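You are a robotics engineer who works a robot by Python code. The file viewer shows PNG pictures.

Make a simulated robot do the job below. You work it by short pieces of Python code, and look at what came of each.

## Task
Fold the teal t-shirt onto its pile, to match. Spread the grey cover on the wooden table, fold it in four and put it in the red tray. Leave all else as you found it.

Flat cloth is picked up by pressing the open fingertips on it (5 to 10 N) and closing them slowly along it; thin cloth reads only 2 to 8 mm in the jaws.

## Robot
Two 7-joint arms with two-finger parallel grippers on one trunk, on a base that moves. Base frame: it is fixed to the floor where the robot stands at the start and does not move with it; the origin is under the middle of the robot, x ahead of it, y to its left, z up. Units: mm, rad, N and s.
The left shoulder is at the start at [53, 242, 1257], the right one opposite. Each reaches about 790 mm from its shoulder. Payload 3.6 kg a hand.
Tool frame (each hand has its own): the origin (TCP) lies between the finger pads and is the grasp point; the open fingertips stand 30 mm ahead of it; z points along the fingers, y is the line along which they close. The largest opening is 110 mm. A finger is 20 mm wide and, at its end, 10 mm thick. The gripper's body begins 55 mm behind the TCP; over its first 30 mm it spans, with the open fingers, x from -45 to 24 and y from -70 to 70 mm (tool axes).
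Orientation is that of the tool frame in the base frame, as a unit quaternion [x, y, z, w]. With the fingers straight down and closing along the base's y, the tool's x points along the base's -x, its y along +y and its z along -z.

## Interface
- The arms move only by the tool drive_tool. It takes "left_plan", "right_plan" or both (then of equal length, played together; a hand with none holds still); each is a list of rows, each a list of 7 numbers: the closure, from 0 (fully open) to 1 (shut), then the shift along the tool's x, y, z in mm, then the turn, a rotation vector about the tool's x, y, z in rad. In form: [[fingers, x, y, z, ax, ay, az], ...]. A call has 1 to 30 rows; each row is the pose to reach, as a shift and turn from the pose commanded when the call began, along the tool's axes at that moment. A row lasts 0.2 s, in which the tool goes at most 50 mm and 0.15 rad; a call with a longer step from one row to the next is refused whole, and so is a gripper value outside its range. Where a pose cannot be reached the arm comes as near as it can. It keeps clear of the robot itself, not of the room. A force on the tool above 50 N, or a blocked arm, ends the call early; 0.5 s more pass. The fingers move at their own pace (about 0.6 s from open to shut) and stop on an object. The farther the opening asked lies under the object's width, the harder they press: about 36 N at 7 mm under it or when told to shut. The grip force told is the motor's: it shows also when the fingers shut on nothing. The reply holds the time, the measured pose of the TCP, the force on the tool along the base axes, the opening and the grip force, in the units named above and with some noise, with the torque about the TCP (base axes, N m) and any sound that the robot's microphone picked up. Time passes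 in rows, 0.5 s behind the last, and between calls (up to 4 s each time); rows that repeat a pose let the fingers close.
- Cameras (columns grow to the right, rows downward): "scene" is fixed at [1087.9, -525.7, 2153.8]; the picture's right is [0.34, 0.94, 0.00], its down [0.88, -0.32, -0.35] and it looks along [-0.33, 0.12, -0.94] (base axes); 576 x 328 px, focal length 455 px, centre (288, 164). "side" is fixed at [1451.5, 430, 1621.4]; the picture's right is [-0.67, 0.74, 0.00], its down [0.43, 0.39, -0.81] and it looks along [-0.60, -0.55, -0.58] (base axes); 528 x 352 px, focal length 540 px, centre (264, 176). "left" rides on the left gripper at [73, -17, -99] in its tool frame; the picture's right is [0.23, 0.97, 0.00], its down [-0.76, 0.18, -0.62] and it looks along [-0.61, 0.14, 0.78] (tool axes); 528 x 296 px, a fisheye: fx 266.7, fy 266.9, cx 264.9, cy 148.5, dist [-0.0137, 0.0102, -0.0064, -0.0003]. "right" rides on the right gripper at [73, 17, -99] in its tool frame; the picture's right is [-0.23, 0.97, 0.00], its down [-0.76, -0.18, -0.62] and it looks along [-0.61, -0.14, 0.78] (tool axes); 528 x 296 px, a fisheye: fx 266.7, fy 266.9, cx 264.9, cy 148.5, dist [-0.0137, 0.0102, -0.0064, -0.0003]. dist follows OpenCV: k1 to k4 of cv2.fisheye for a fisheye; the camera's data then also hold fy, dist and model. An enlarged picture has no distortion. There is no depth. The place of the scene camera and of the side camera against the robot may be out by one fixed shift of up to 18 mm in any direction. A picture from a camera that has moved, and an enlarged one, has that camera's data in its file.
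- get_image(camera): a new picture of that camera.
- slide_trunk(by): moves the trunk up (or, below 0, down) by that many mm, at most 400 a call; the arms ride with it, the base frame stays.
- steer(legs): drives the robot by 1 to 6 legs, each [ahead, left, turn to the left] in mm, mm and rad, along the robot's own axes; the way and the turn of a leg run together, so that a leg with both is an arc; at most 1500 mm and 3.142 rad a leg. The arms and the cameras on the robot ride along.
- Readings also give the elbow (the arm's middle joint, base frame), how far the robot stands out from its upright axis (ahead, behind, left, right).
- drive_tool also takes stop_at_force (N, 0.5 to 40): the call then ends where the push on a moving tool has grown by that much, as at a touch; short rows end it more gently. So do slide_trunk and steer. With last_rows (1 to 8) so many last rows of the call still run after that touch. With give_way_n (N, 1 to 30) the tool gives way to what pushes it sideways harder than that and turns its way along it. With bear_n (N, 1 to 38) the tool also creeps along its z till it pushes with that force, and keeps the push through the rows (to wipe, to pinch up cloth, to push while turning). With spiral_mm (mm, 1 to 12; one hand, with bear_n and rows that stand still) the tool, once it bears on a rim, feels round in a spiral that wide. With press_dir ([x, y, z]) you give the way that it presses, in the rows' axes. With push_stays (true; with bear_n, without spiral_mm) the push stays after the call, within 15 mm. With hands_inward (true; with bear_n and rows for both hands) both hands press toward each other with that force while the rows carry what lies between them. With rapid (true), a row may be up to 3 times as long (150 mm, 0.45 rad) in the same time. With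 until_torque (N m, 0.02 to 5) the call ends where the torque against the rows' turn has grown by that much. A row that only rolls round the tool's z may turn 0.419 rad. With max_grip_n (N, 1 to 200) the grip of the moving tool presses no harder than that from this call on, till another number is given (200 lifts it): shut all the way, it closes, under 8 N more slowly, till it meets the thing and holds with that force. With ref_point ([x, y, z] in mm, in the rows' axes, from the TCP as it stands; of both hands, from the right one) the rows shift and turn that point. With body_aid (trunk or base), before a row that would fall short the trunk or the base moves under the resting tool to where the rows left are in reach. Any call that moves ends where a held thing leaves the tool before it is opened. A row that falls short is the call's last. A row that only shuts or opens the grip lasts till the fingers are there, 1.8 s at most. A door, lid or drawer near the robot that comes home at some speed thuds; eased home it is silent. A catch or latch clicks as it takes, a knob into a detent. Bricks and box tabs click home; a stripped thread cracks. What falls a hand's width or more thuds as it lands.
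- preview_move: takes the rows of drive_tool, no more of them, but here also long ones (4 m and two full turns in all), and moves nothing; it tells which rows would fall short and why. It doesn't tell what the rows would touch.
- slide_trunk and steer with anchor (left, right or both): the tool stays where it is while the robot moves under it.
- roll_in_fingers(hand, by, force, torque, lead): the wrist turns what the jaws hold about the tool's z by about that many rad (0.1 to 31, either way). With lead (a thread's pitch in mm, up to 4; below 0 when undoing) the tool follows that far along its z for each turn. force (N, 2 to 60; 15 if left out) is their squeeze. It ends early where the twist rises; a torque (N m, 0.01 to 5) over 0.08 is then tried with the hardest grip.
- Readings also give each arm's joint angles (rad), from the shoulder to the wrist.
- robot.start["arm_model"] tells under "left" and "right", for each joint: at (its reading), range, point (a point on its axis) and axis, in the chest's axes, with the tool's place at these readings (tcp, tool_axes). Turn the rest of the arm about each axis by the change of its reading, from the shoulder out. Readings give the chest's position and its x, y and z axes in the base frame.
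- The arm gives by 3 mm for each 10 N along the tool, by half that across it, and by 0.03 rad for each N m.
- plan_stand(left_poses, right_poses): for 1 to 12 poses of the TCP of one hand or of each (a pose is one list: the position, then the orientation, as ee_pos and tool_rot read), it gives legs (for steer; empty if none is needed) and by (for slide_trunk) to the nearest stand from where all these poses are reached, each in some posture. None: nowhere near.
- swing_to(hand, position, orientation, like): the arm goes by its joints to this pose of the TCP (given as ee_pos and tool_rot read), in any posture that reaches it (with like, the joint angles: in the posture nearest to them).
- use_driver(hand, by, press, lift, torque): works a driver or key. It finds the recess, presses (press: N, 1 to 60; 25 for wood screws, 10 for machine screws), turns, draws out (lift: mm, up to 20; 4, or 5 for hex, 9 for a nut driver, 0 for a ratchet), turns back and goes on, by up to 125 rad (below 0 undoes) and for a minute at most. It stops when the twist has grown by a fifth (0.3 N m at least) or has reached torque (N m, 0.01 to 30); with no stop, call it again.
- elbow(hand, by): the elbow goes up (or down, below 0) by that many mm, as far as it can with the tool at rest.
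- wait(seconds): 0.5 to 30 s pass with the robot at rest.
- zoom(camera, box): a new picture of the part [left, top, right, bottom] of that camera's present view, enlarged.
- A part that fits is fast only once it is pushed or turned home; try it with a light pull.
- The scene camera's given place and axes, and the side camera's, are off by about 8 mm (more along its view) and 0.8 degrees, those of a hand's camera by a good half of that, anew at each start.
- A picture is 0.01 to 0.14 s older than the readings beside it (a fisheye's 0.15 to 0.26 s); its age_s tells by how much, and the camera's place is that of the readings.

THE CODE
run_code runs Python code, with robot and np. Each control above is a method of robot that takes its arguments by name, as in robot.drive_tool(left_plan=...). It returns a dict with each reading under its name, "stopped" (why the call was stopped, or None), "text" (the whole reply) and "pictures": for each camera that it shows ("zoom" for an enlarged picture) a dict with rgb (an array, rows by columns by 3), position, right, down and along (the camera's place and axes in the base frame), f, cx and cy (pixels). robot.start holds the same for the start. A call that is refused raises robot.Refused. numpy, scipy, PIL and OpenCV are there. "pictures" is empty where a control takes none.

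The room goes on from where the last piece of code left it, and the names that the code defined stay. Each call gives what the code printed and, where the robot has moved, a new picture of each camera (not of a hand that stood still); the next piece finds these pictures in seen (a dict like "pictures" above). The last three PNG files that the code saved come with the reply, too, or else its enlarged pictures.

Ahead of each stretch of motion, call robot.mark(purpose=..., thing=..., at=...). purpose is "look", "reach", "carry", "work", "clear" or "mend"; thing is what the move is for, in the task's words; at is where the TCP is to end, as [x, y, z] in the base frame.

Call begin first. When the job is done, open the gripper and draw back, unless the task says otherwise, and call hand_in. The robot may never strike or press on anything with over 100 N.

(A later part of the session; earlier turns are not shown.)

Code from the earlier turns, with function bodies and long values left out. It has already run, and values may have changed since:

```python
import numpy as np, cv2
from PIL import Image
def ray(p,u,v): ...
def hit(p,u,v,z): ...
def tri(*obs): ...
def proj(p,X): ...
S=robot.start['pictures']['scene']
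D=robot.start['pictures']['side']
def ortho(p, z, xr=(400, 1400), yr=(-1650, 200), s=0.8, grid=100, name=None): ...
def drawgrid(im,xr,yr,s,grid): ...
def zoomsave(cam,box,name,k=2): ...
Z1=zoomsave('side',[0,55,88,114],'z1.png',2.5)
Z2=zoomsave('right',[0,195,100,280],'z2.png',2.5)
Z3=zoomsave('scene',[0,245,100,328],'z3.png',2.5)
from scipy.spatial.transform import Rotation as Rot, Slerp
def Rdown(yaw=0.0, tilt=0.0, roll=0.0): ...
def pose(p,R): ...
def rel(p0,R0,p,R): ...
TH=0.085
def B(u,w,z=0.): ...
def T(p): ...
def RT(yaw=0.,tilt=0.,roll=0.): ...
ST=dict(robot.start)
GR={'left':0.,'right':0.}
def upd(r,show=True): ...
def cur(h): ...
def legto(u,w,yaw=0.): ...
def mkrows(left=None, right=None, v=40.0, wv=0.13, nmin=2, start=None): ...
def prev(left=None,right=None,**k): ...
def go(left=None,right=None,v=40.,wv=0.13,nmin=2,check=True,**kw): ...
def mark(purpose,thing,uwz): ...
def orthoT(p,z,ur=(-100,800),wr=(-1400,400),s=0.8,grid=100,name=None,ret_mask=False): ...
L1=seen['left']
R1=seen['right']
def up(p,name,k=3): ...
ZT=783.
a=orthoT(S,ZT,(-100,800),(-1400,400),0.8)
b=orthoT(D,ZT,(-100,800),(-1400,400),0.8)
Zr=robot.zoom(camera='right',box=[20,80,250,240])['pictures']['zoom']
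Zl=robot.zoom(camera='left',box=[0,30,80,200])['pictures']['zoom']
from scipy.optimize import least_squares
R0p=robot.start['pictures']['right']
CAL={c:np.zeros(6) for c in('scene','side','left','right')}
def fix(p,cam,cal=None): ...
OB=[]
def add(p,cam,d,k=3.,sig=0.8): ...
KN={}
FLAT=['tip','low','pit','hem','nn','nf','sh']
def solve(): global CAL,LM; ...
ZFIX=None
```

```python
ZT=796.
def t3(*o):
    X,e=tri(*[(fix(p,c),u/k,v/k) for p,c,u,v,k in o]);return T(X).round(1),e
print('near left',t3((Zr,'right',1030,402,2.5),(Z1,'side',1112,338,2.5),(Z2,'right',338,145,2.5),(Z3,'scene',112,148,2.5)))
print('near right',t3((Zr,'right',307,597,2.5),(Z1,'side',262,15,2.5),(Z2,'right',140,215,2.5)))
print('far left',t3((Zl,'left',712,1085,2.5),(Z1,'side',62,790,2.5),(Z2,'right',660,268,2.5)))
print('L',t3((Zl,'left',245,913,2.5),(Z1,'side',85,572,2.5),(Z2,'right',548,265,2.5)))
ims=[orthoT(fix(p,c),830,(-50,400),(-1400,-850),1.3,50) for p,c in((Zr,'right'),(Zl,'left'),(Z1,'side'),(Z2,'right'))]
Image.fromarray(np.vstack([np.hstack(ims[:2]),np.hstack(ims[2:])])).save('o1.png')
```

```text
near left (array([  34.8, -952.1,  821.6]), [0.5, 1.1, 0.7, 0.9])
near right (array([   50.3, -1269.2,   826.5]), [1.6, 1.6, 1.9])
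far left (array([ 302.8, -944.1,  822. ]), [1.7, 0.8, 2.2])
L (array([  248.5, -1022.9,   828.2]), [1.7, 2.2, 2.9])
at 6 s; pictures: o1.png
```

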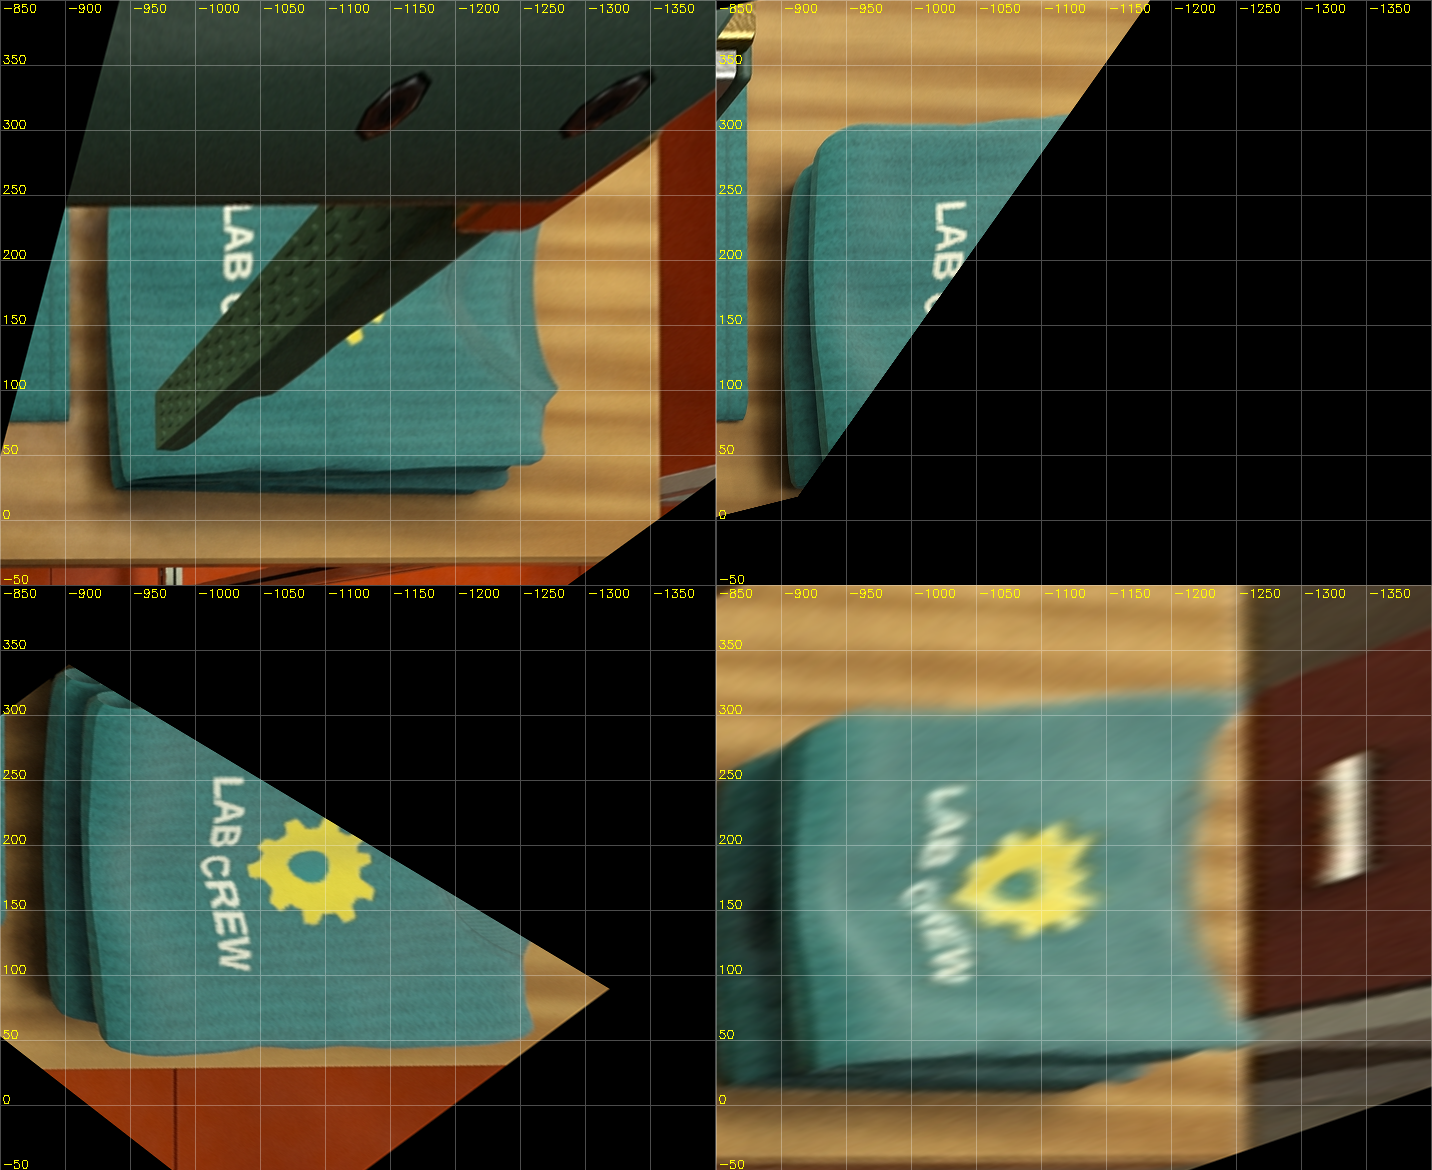

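```python
for dz in (0,100,150):
    z=ZT+30+dz
    print(dz);prev(left=[((10,-404,z+15),RT(),.6),((10,-404,z),RT(),.6),((-60,-420,z+30),RT(),.6),((-165,-420,z+30),RT(),.6),((-60,-420,z+140),RT(),.6),((41,-420,z+170),RT(0,-.2),.6)],
     right=[((109,-878,z+15),RT(),.6),((109,-878,z),RT(),.6),((40,-860,z+25),RT(),.6),((-65,-860,z+25),RT(),.6),((-10,-860,z+70),RT(),.6),((41,-860,z+85),RT(0,-.2),.6)])
```

```text
0
21 rows: every row is in reach
100
19 rows: left hand would fall short: row 10, 11, 12, 13, 14 (row 10: joint 4 at its end (1 is at the shoulder); short by 18.0 mm and 0.0 rad; another posture of the arm reaches the last pose; with body_aid the robot looks for a place from which the rows are in reach)
150
19 rows: left hand would fall short: row 9, 10, 11, 12, 13 (row 9: joint 4 at its end (1 is at the shoulder); short by 7.0 mm and 0.0 rad; another posture of the arm reaches the last pose; with body_aid the robot looks for a place from which the rows are in reach)
at 6 s; pictures: scene, side
```

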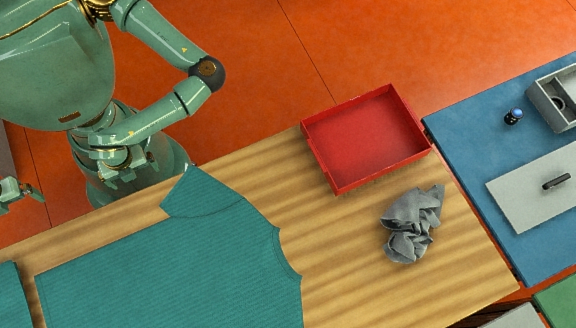

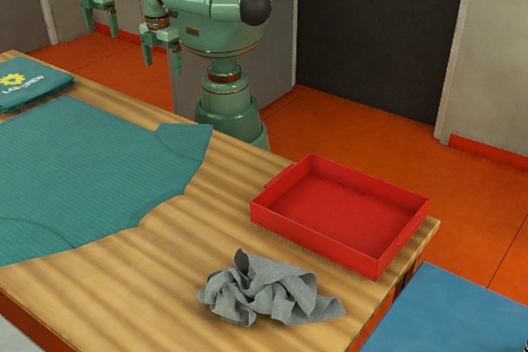

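```python
mark('reach','teal t-shirt',(10,-404,ZT+48))
r=go(left=[((9,-420,ZT+95),RT(),.55),((10,-404,ZT+48),RT(),.6)],right=[((98,-872,ZT+100),RT(),.55),((109,-877,ZT+48),RT(),.6)])
def look(cam,z,ur,wr,s=2.,grid=50,box=None):
    p=(robot.zoom(camera=cam,box=box)['pictures']['zoom'] if box else robot.get_image(camera=cam)['pictures'][cam])
    return orthoT(fix(p,cam),z,ur,wr,s,grid),p
a,L2=look('left',ZT,(-80,170),(-560,-260));b,R2=look('right',ZT,(0,250),(-1020,-720))
Image.fromarray(np.hstack([a,b])).save('o1.png')
```

```text
left uwz [   9.5 -403.7  844. ] F [0.1, 0.0, 0.2] w 45.1 gf 0.1 elb [-162. -184. 1115.]
right uwz [ 108.9 -877.1  843.8] F [-0.1, 0.0, 0.0] w 45.1 gf 0.0 elb [ -101. -1049.  1133.]
stopped: None | base [-392. -642.] 0.011 chest z 1258.7 t 7.7
["left joints allow a turn about the tool's z of: [4.363, -1.396]", "right joints allow a turn about the tool's z of: [6.109, -0.349]"]
at 8 s; pictures: scene, right, left, side, o1.png
```

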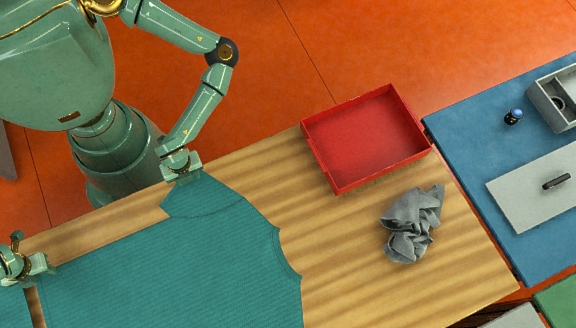

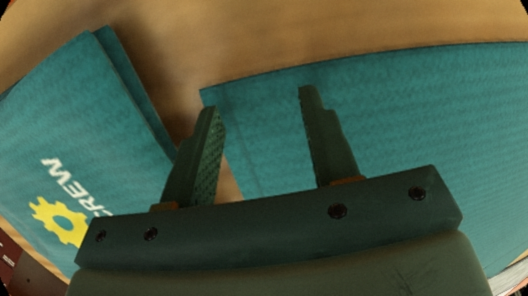

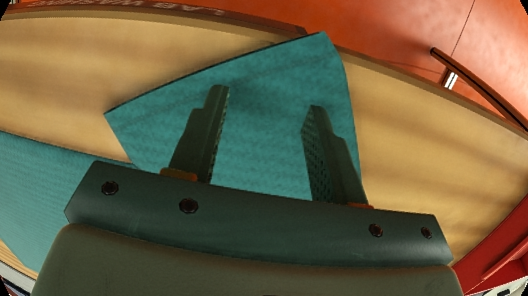

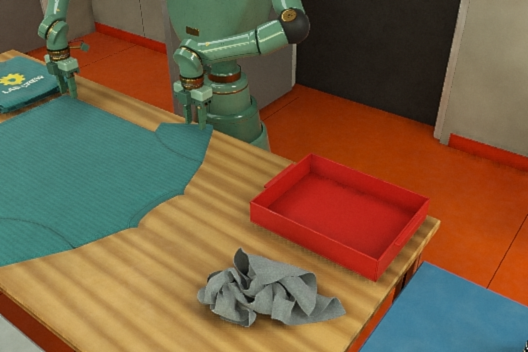

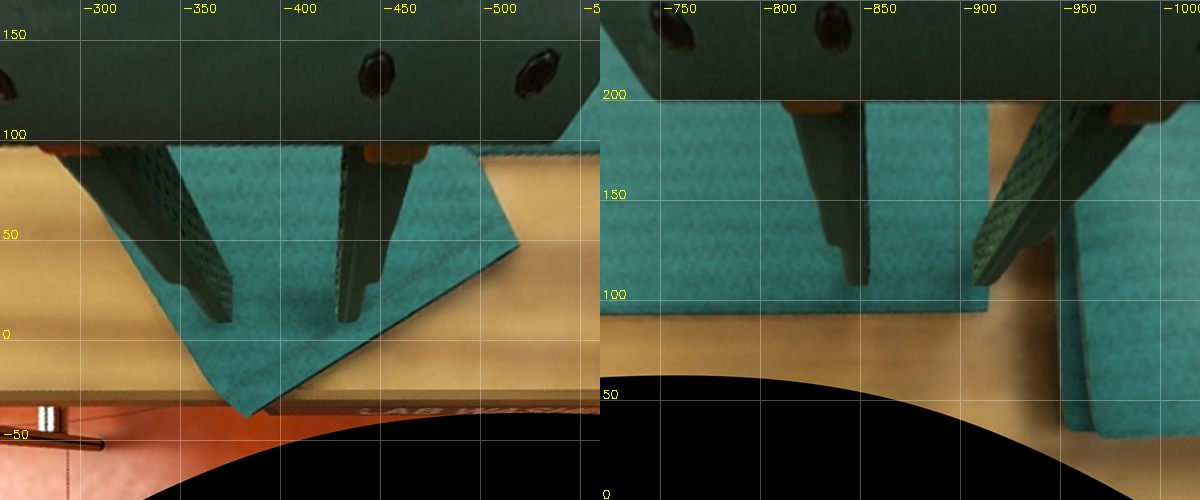

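```python
Za=robot.zoom(camera='left',box=[0,0,330,60])['pictures']['zoom'];up(Za,'z1.png',2.5)
Zb=robot.zoom(camera='right',box=[200,0,528,80])['pictures']['zoom'];up(Zb,'z2.png',2.5)
```

```text
at 8 s; pictures: z1.png, z2.png
```

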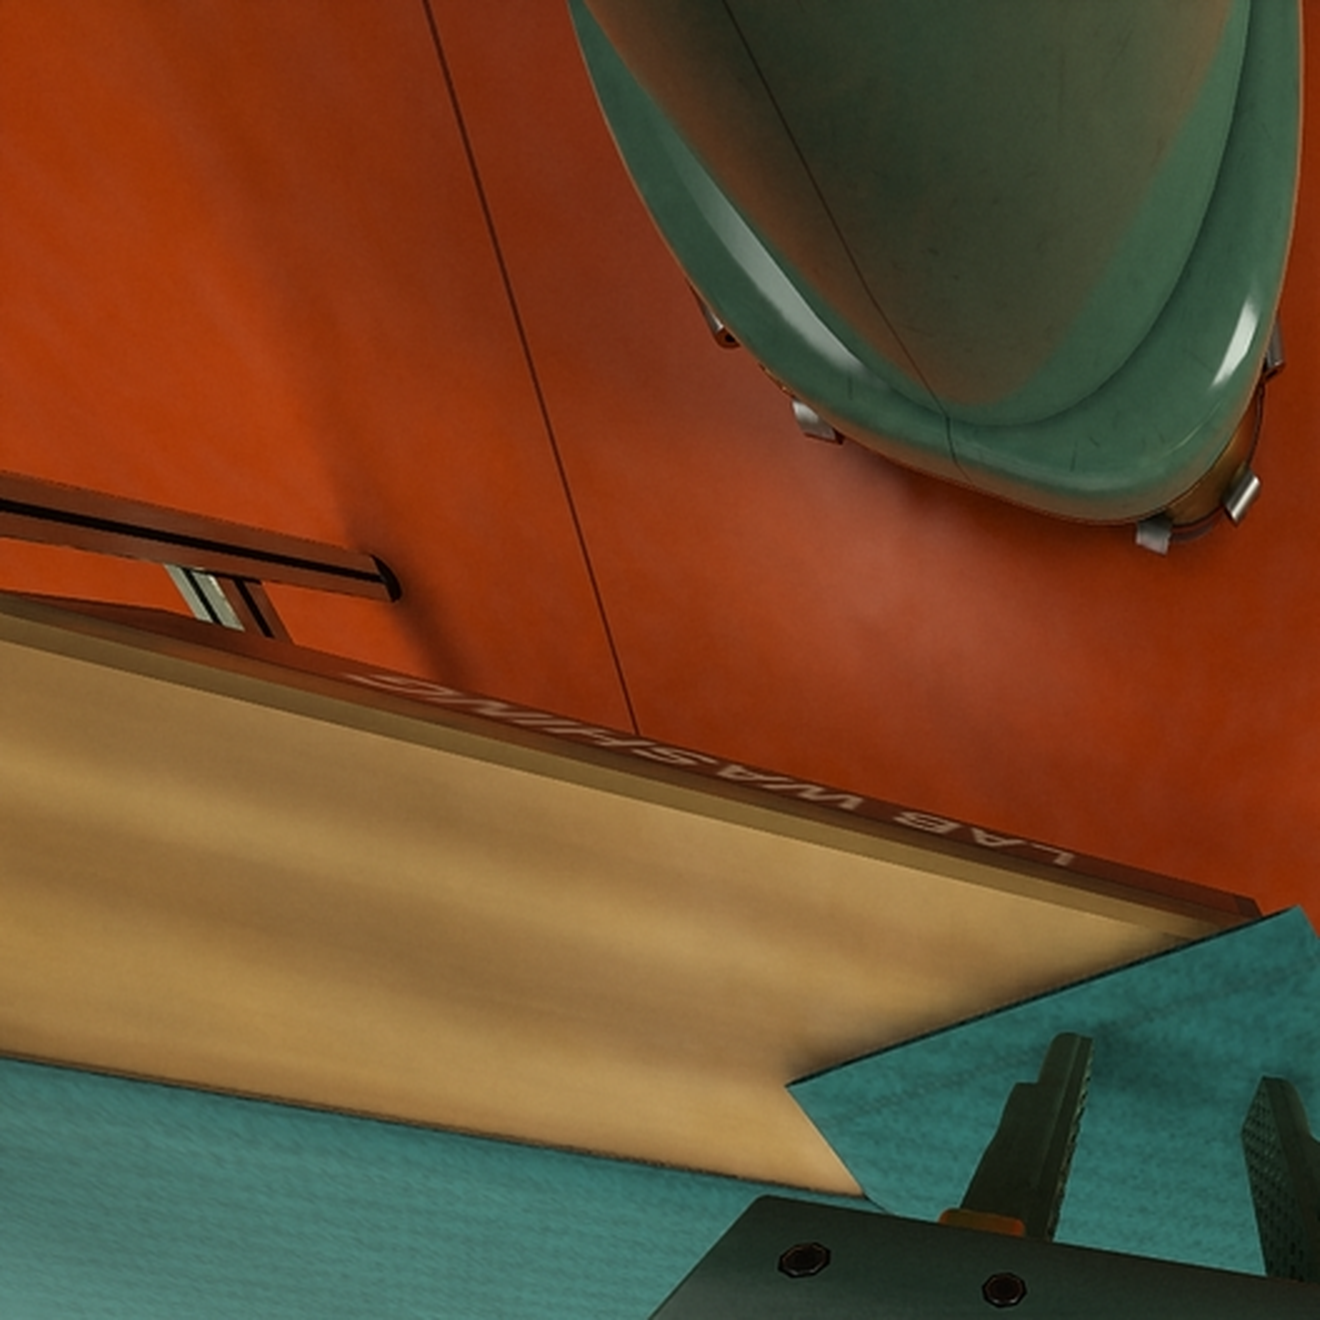

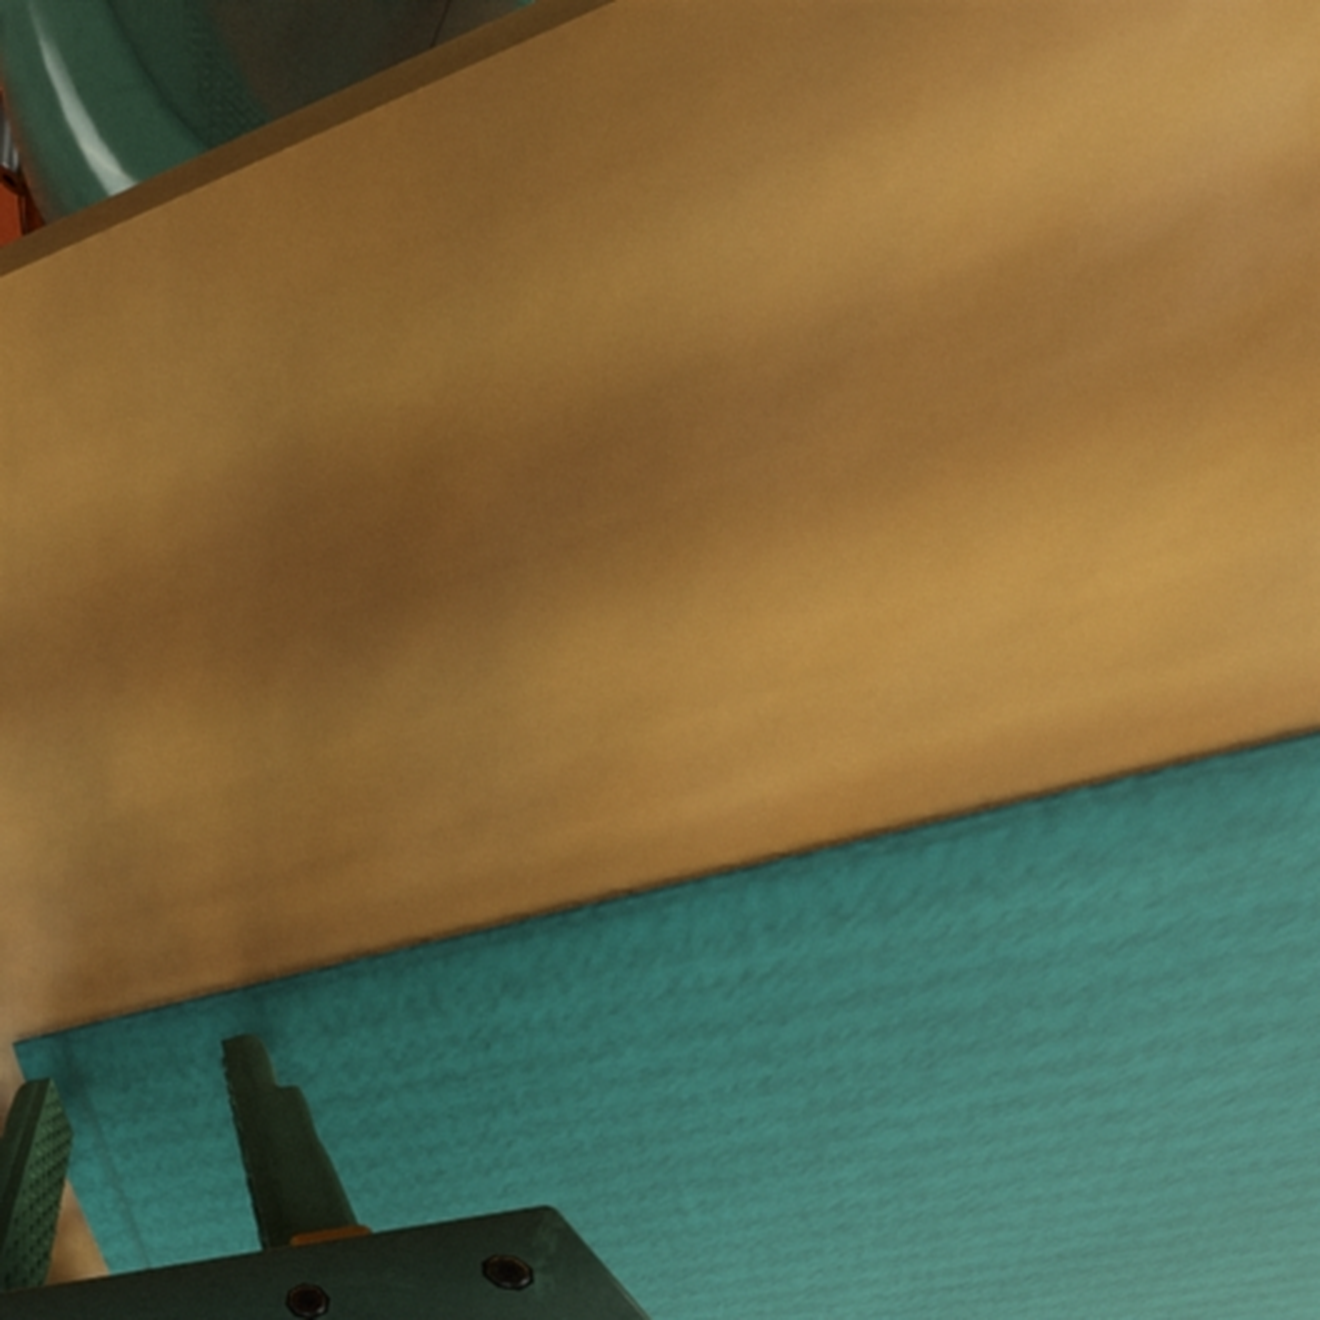

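```python
mark('work','teal t-shirt',(10,-404,ZT+29))
def pinch(hands,shift=None,F=7,nwait=7,nclose=9,down=10,**kw):
    shift=shift or {};plans={}
    for h in hands:
        g0=GR[h];s=np.array(shift.get(h,[0,0,0]),float);rows=[]
        for i in range(nwait): rows.append([g0,0,0,down*min(1,(i+1)/2),0,0,0])
        for i in range(1,nclose+1):
            a=i/nclose;rows.append([g0+(1-g0)*a,s[0]*a,s[1]*a,down+s[2]*a,0,0,0])
        rows+= [rows[-1]]
        plans[h+'_plan']=rows
    r=robot.drive_tool(**plans,bear_n=F,**kw)
    for h in hands: GR[h]=1.
    return upd(r)
r=pinch(['left','right'],{'right':[0,18,0]})
```

```text
left uwz [   9.7 -404.2  829.4] F [0.7, 0.1, 8.1] w 4.0 gf 11.2 elb [-164. -188. 1108.]
right uwz [ 109.  -860.3  829.9] F [0.2, -1.9, 8.3] w 4.0 gf 11.5 elb [  -96. -1034.  1124.]
stopped: None | base [-392. -642.] 0.011 chest z 1258.5 t 11.3
["left joints allow a turn about the tool's z of: [4.363, -1.571]", "right joints allow a turn about the tool's z of: [5.934, -0.349]"]
at 11 s; pictures: scene, right, left, side
```

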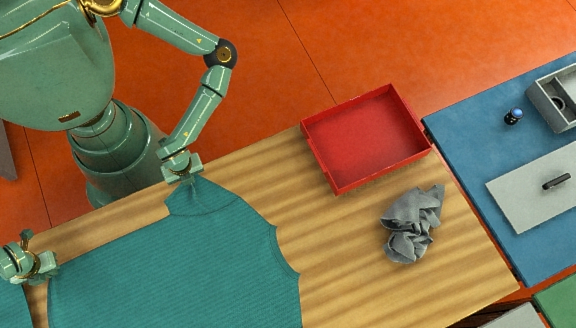

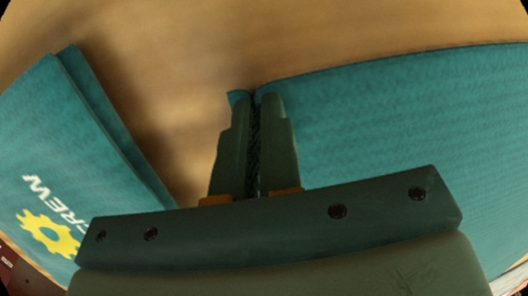

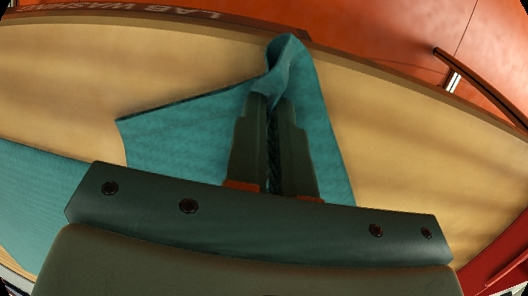

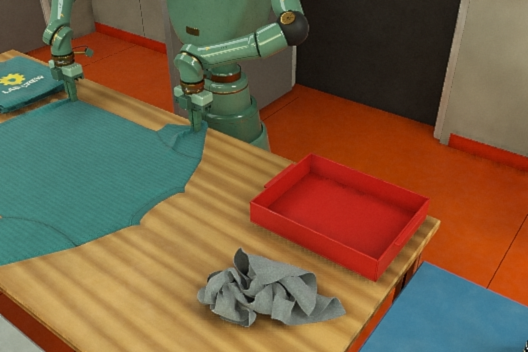

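```python
ZFIX=799.5;solve();ZT=799.5
def hires(cam,boxes,z,ur,wr,s=1.,grid=100):
    out=None
    for b in boxes:
        p=robot.zoom(camera=cam,box=b)['pictures']['zoom'];im=orthoT(fix(p,cam),z,ur,wr,s,0)
        m=cv2.erode((im.sum(2)>0).astype(np.uint8),np.ones((5,5),np.uint8))>0
        if out is None: out=im
        else: out[m]=im[m]
    return drawgrid(out,ur,wr,s,grid) if grid else out
def both(ur=(-150,750),wr=(-1350,-100),s=0.9,z=None,name='o1.png'):
    z=z or ZT
    a,_=look('scene',z,ur,wr,s,100);b,_=look('side',z,ur,wr,s,100)
    Image.fromarray(np.vstack([a,b]) if a.shape[1]>a.shape[0]*1.2 else np.hstack([a,b])).save(name)
both()
```

```text
rms 0.6521281572261519
scene [-19.1  -0.2  10.8] [ 0.7  -0.06 -0.45]
side [ -3.  -11.4  15.8] [ 0.04 -0.19  0.31]
left [-0.5  0.5 -2.6] [-0.01 -0.24 -0.24]
right [ 2.5 -1.1 -2.5] [-0.1   0.23  0.62]
blue [120.7 366.7 793.3]
cnl [-26.7 339.5 794.3]
cnr [  -18.8 -1427.1   790.7]
hem [  97.6 -913.2  797.2]
low [  47.3 -517.5  799.5]
nf [ 418.4 -210.7  799.1]
nn [ 263.5 -211.8  799.3]
pit [  93.8 -497.8  798.7]
sh [ 131.  -270.4  800.3]
ta [-11.2 -14.9 853.2]
tb [-13.8 309.6 855.6]
tc [240.1 310.8 856.1]
td [242.9 -13.8 855.6]
tip [ -36.4 -384.6  798.8]
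at 11 s; pictures: o1.png
```

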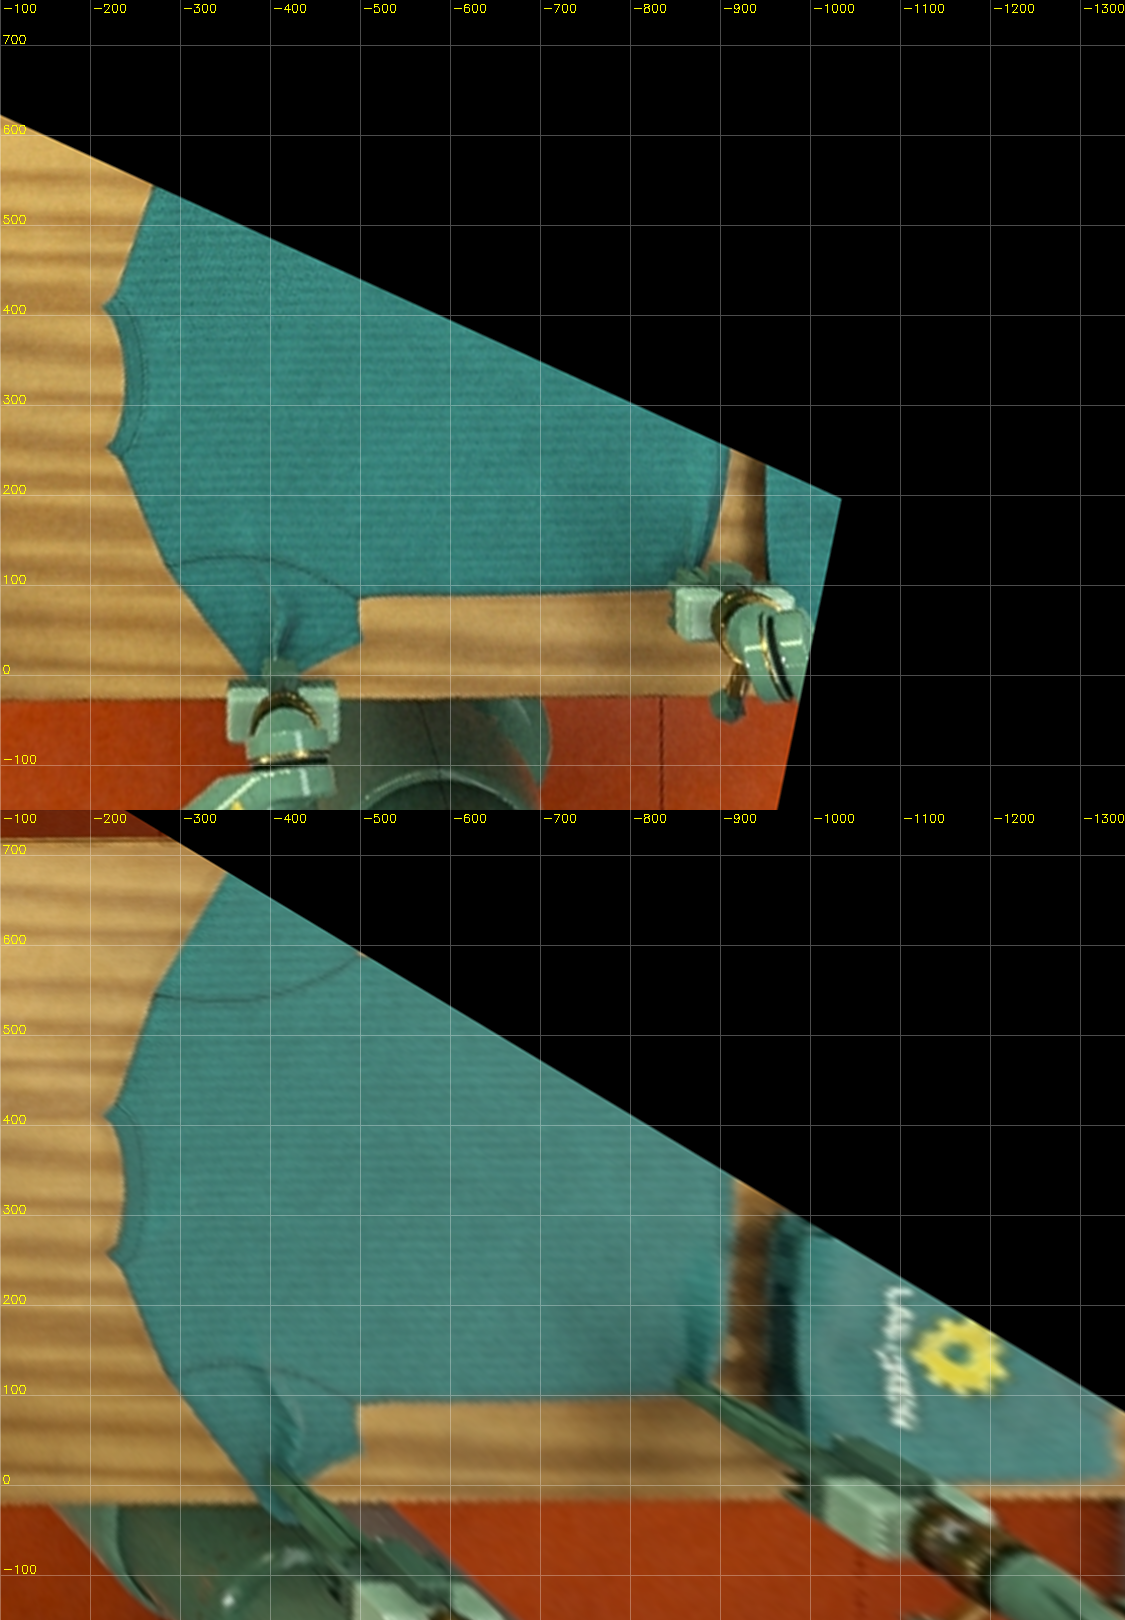

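```python
mark('work','teal t-shirt',(-148,-406,ZT+48))
r=go(left=[((2,-405,ZT+44),RT(),1),((-148,-406,ZT+48),RT(),1)],right=[((101,-859,ZT+44),RT(),1),((-57,-858,ZT+48),RT(),1)],v=22)
both(ur=(-200,700))
```

```text
left uwz [-148.5 -406.   845.8] F [0.6, -0.2, -0.1] w 4.0 gf 12.5 elb [-230. -141. 1118.]
right uwz [ -57.8 -855.9  844.3] F [0.1, 0.2, -0.2] w 4.0 gf 11.2 elb [ -163. -1110.  1128.]
stopped: None | base [-392. -642.] 0.013 chest z 1258.4 t 13.8
["left joints allow a turn about the tool's z of: [4.887, -1.222]", "right joints allow a turn about the tool's z of: [5.585, -1.222]"]
at 14 s; pictures: scene, right, left, side, o1.png
```

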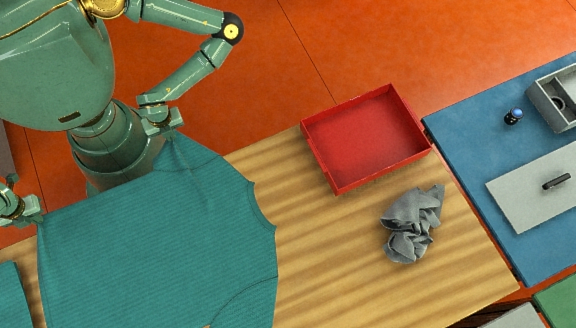

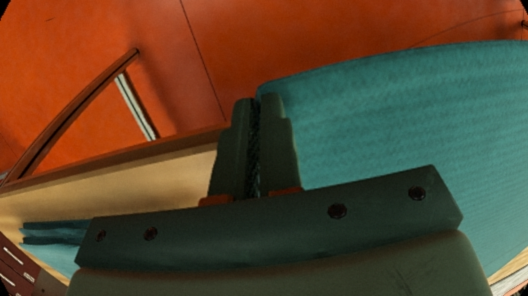

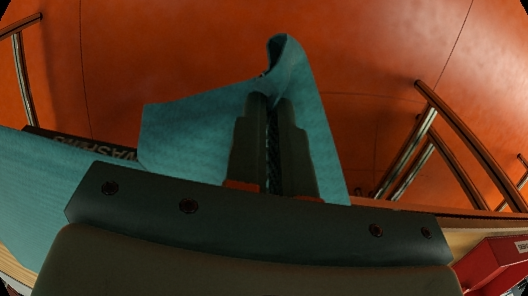

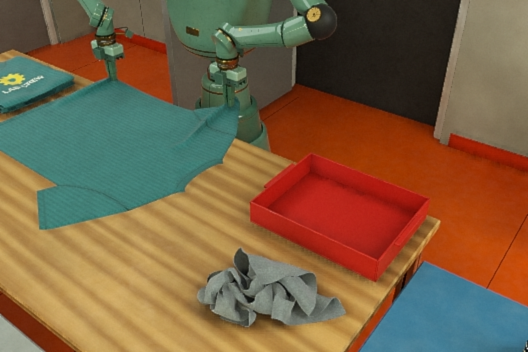

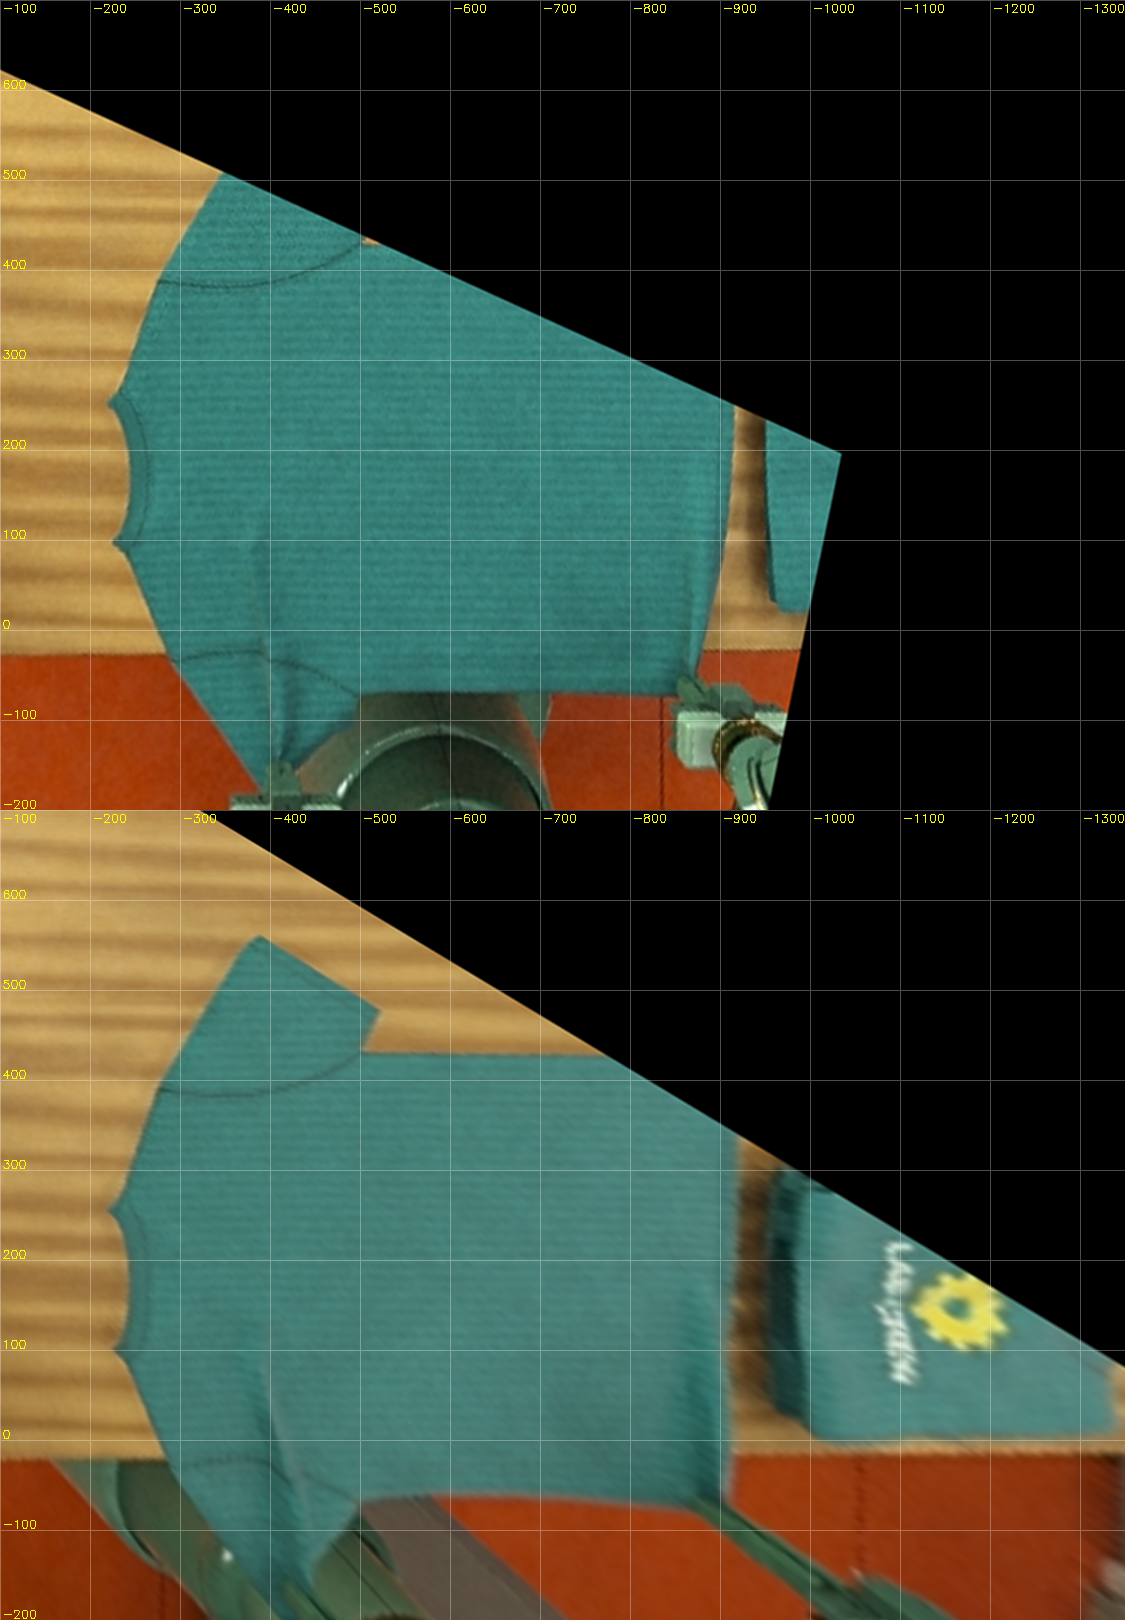

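```python
Za=robot.zoom(camera='scene',box=[0,0,220,200])['pictures']['zoom'];up(Za,'z1.png',2)
Zb=robot.zoom(camera='side',box=[130,0,330,150])['pictures']['zoom'];up(Zb,'z2.png',2)
print(t3((seen['scene'],'scene',69,117,1),(seen['side'],'side',193,34,1)))
print(ST['stands out'],ST['chest position'],T(ST['chest position']))
```

```text
(array([-252.7, -647.5,  959.7]), [1.4, 1.4])
[390.0, 270.0, 560.0, 530.0] [195.1, -939.1, 1258.4] [-357.6150823  -641.05372077 1258.4       ]
at 15 s; pictures: z1.png, z2.png
```

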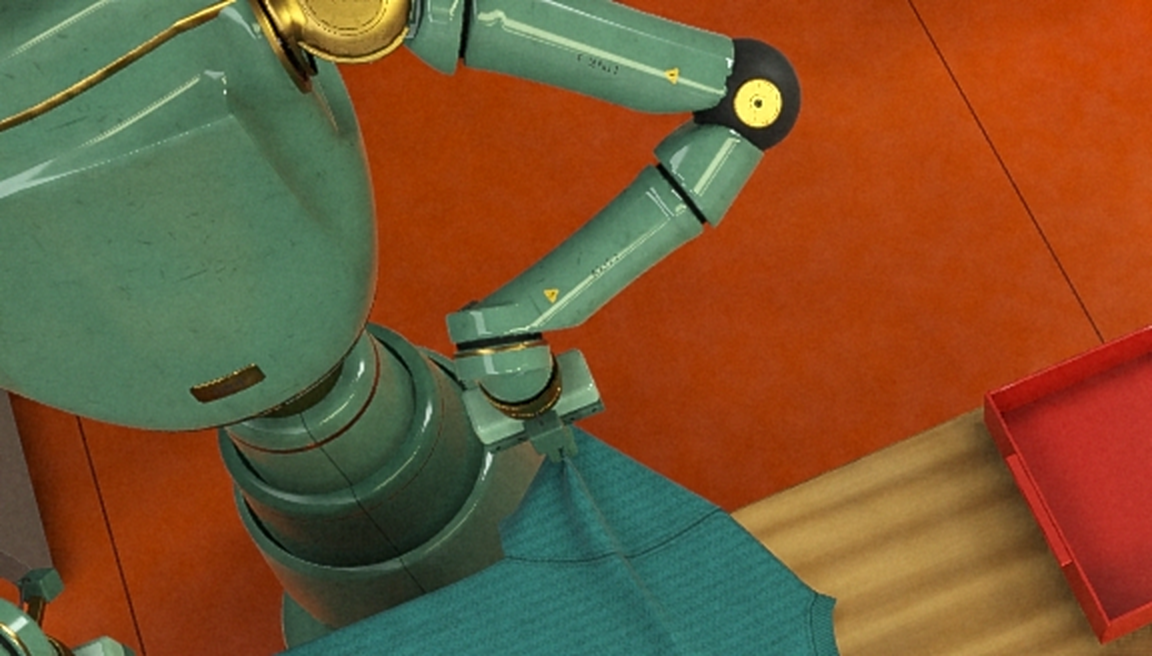

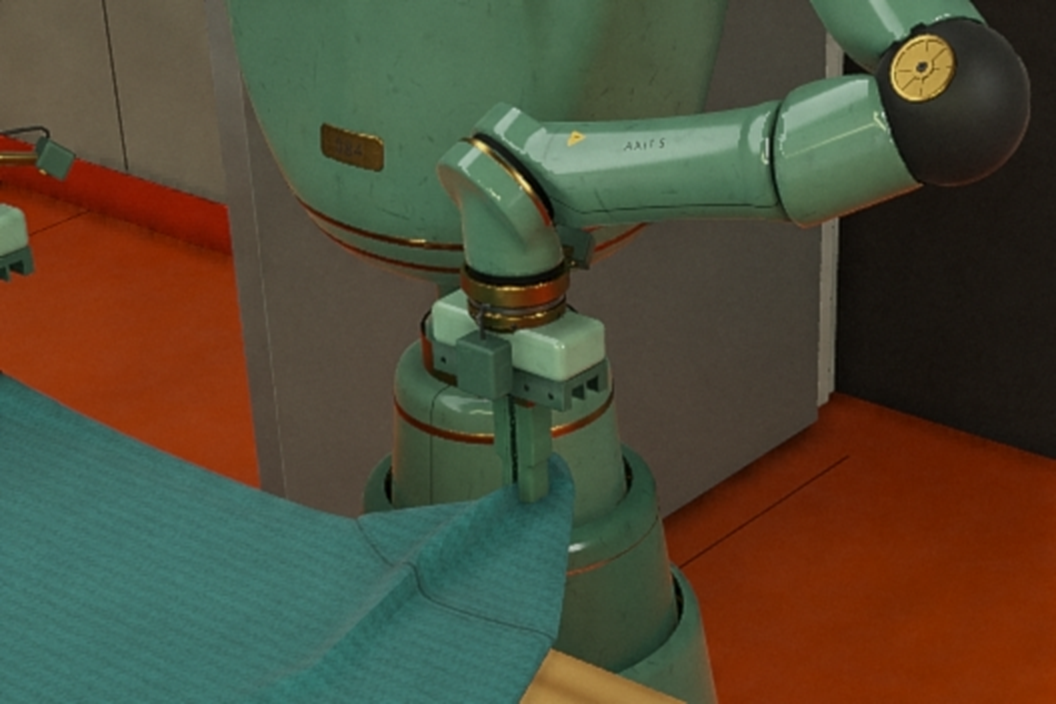

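```python
def tp(u,w,z,R,g):
    # waypoint for the fingertip (z above the table top)
    a=R.apply([0,0,30.]);c,s=np.cos(TH),np.sin(TH)
    return ((u-(a[0]*c+a[1]*s),w-(-a[0]*s+a[1]*c),ZT+z-a[2]),R,g)
def tip(h):
    p,R=cur(h);q=T(p+R.apply([0,0,30.]));q[2]-=ZT;return q.round(1)
Lw=[tp(-115,-406,80,RT(),1),tp(-45,-406,140,RT(0,-.08),1),tp(40,-406,165,RT(0,-.2),1)]
Rw=[tp(-40,-856,45,RT(),1),tp(-3,-856,74,RT(0,-.08),1),tp(44,-856,88,RT(0,-.2),1)]
mark('work','teal t-shirt',Lw[-1][0])
r=go(left=Lw,right=Rw,v=30)
both(ur=(-200,700))
```

```text
left uwz [  46.4 -406.2  993.6] F [-0.2, -0.2, -0.1] w 4.0 gf 11.3 elb [-113. -195. 1189.]
right uwz [  50.  -855.9  917.2] F [-0.4, -0.2, -0.1] w 4.0 gf 10.8 elb [  -99. -1067.  1171.]
stopped: None | base [-392. -642.] 0.013 chest z 1258.4 t 17.1
["left joints allow a turn about the tool's z of: [5.061, -1.92]", "right joints allow a turn about the tool's z of: [6.109, -0.349]"]
at 18 s; pictures: scene, right, left, side, o1.png
```

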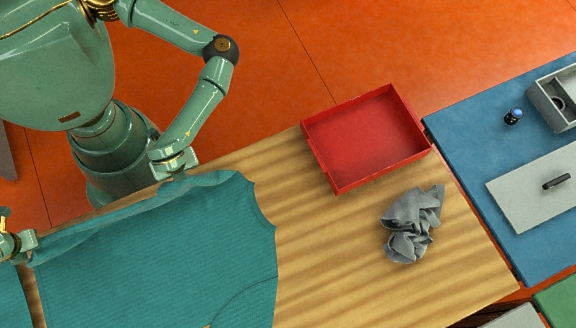

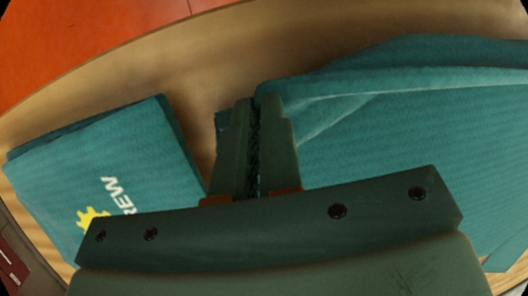

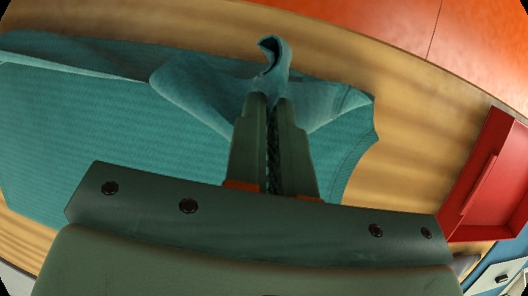

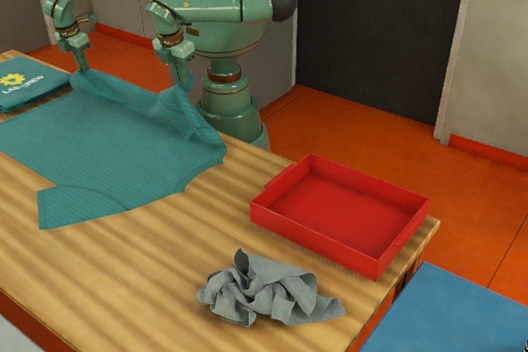

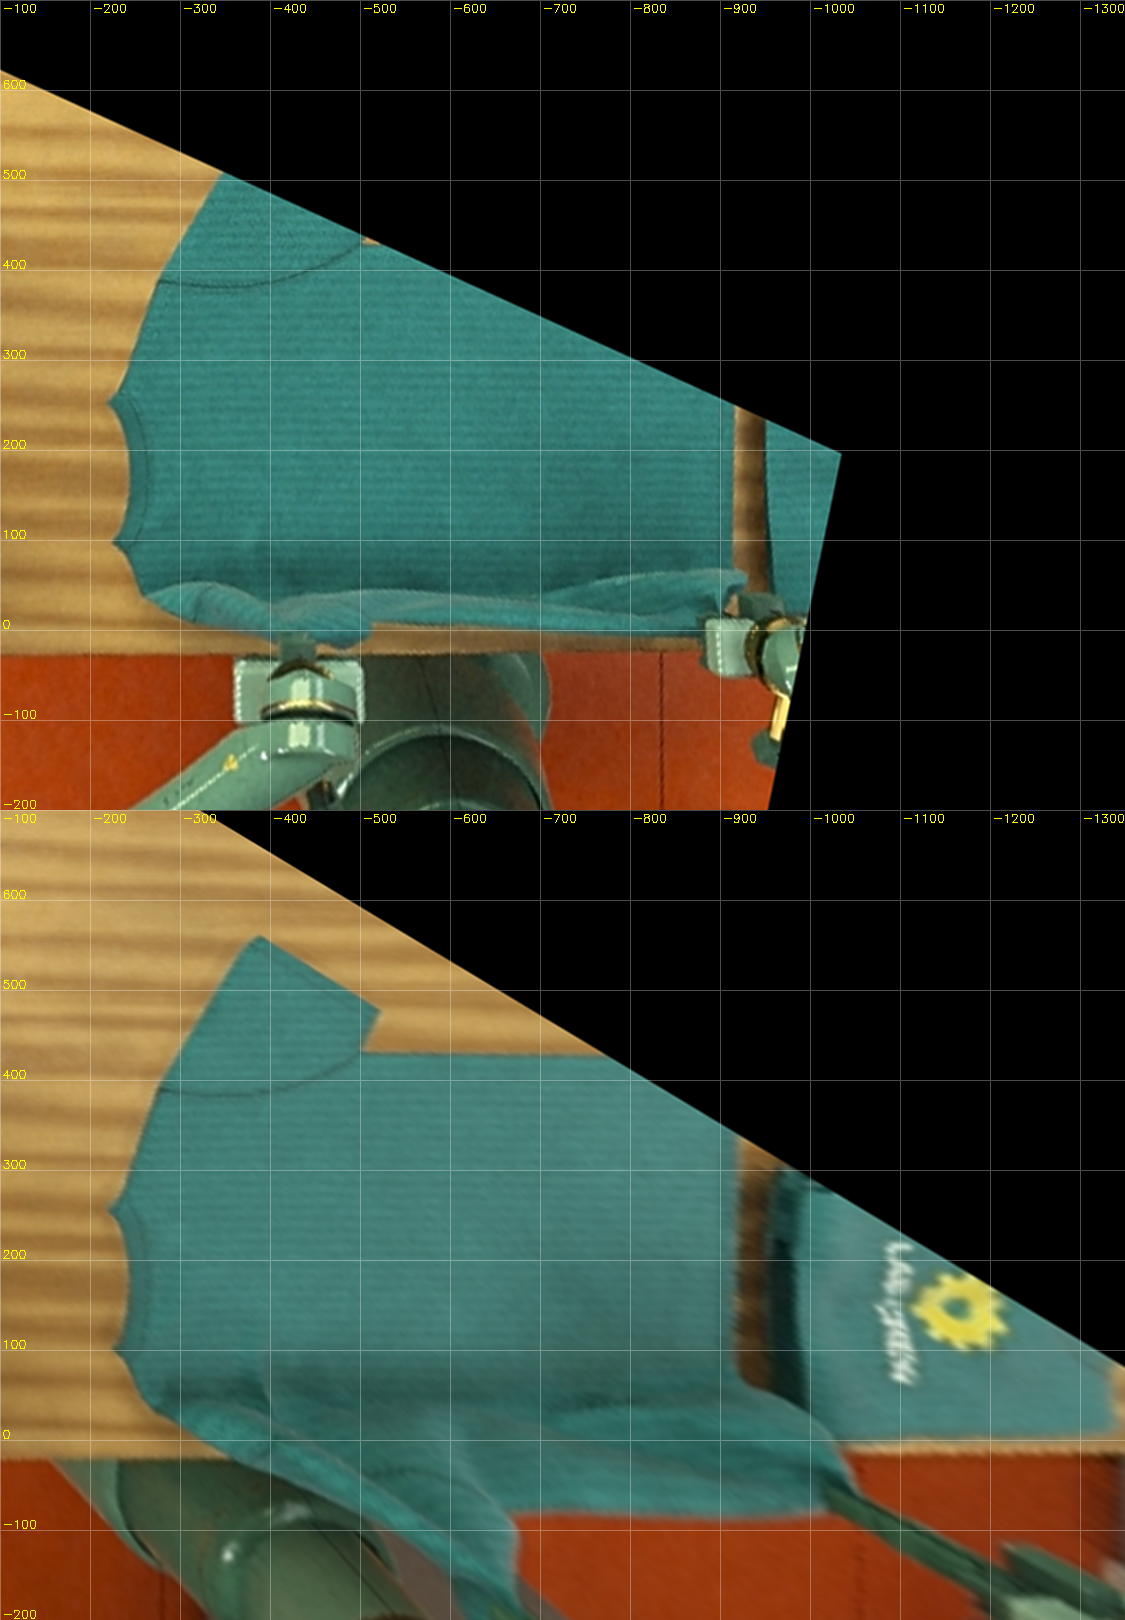

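```python
mark('work','teal t-shirt',T(ST['left_ee_pos']))
r=upd(robot.steer(legs=[legto(-277,-642,0.01)],anchor='both'))
r=upd(robot.slide_trunk(by=-170,anchor='both'))
print(ST['chest axes'],T(ST['chest position']),ST['stands out'],ST['trunk travel left (down, up)'],tip('left'),tip('right'))
```

```text
left uwz [  49.9 -407.4  993. ] F [0.0, -0.2, 0.0] w 4.0 gf 12.1 elb [ -43. -150. 1196.]
right uwz [  52.6 -857.4  916.3] F [-0.3, 0.0, 0.1] w 4.0 gf 11.2 elb [  -29. -1113.  1163.]
stopped: None | base [-272. -643.] 0.007 chest z 1259.1 t 21.0
left uwz [  50.2 -406.6  993.6] F [0.1, -0.2, 0.1] w 4.0 gf 12.5 elb [  -3. -136. 1133.]
right uwz [  52.7 -856.9  916.8] F [-0.1, 0.1, 0.0] w 4.0 gf 11.4 elb [   22. -1134.  1060.]
stopped: None | base [-272. -643.] 0.007 chest z 1092.1 t 24.2
[[0.9655, 0.086, -0.2458], [-0.0887, 0.9961, -0.0001], [0.2448, 0.0219, 0.9693]] [-184.10829117 -641.28487985 1092.1       ] [420.0, 300.0, 570.0, 560.0] [-203.0, 561.0] [  44.2 -406.6  164.7] [  46.8 -857.    87.9]
at 24 s; pictures: scene, left, side
```

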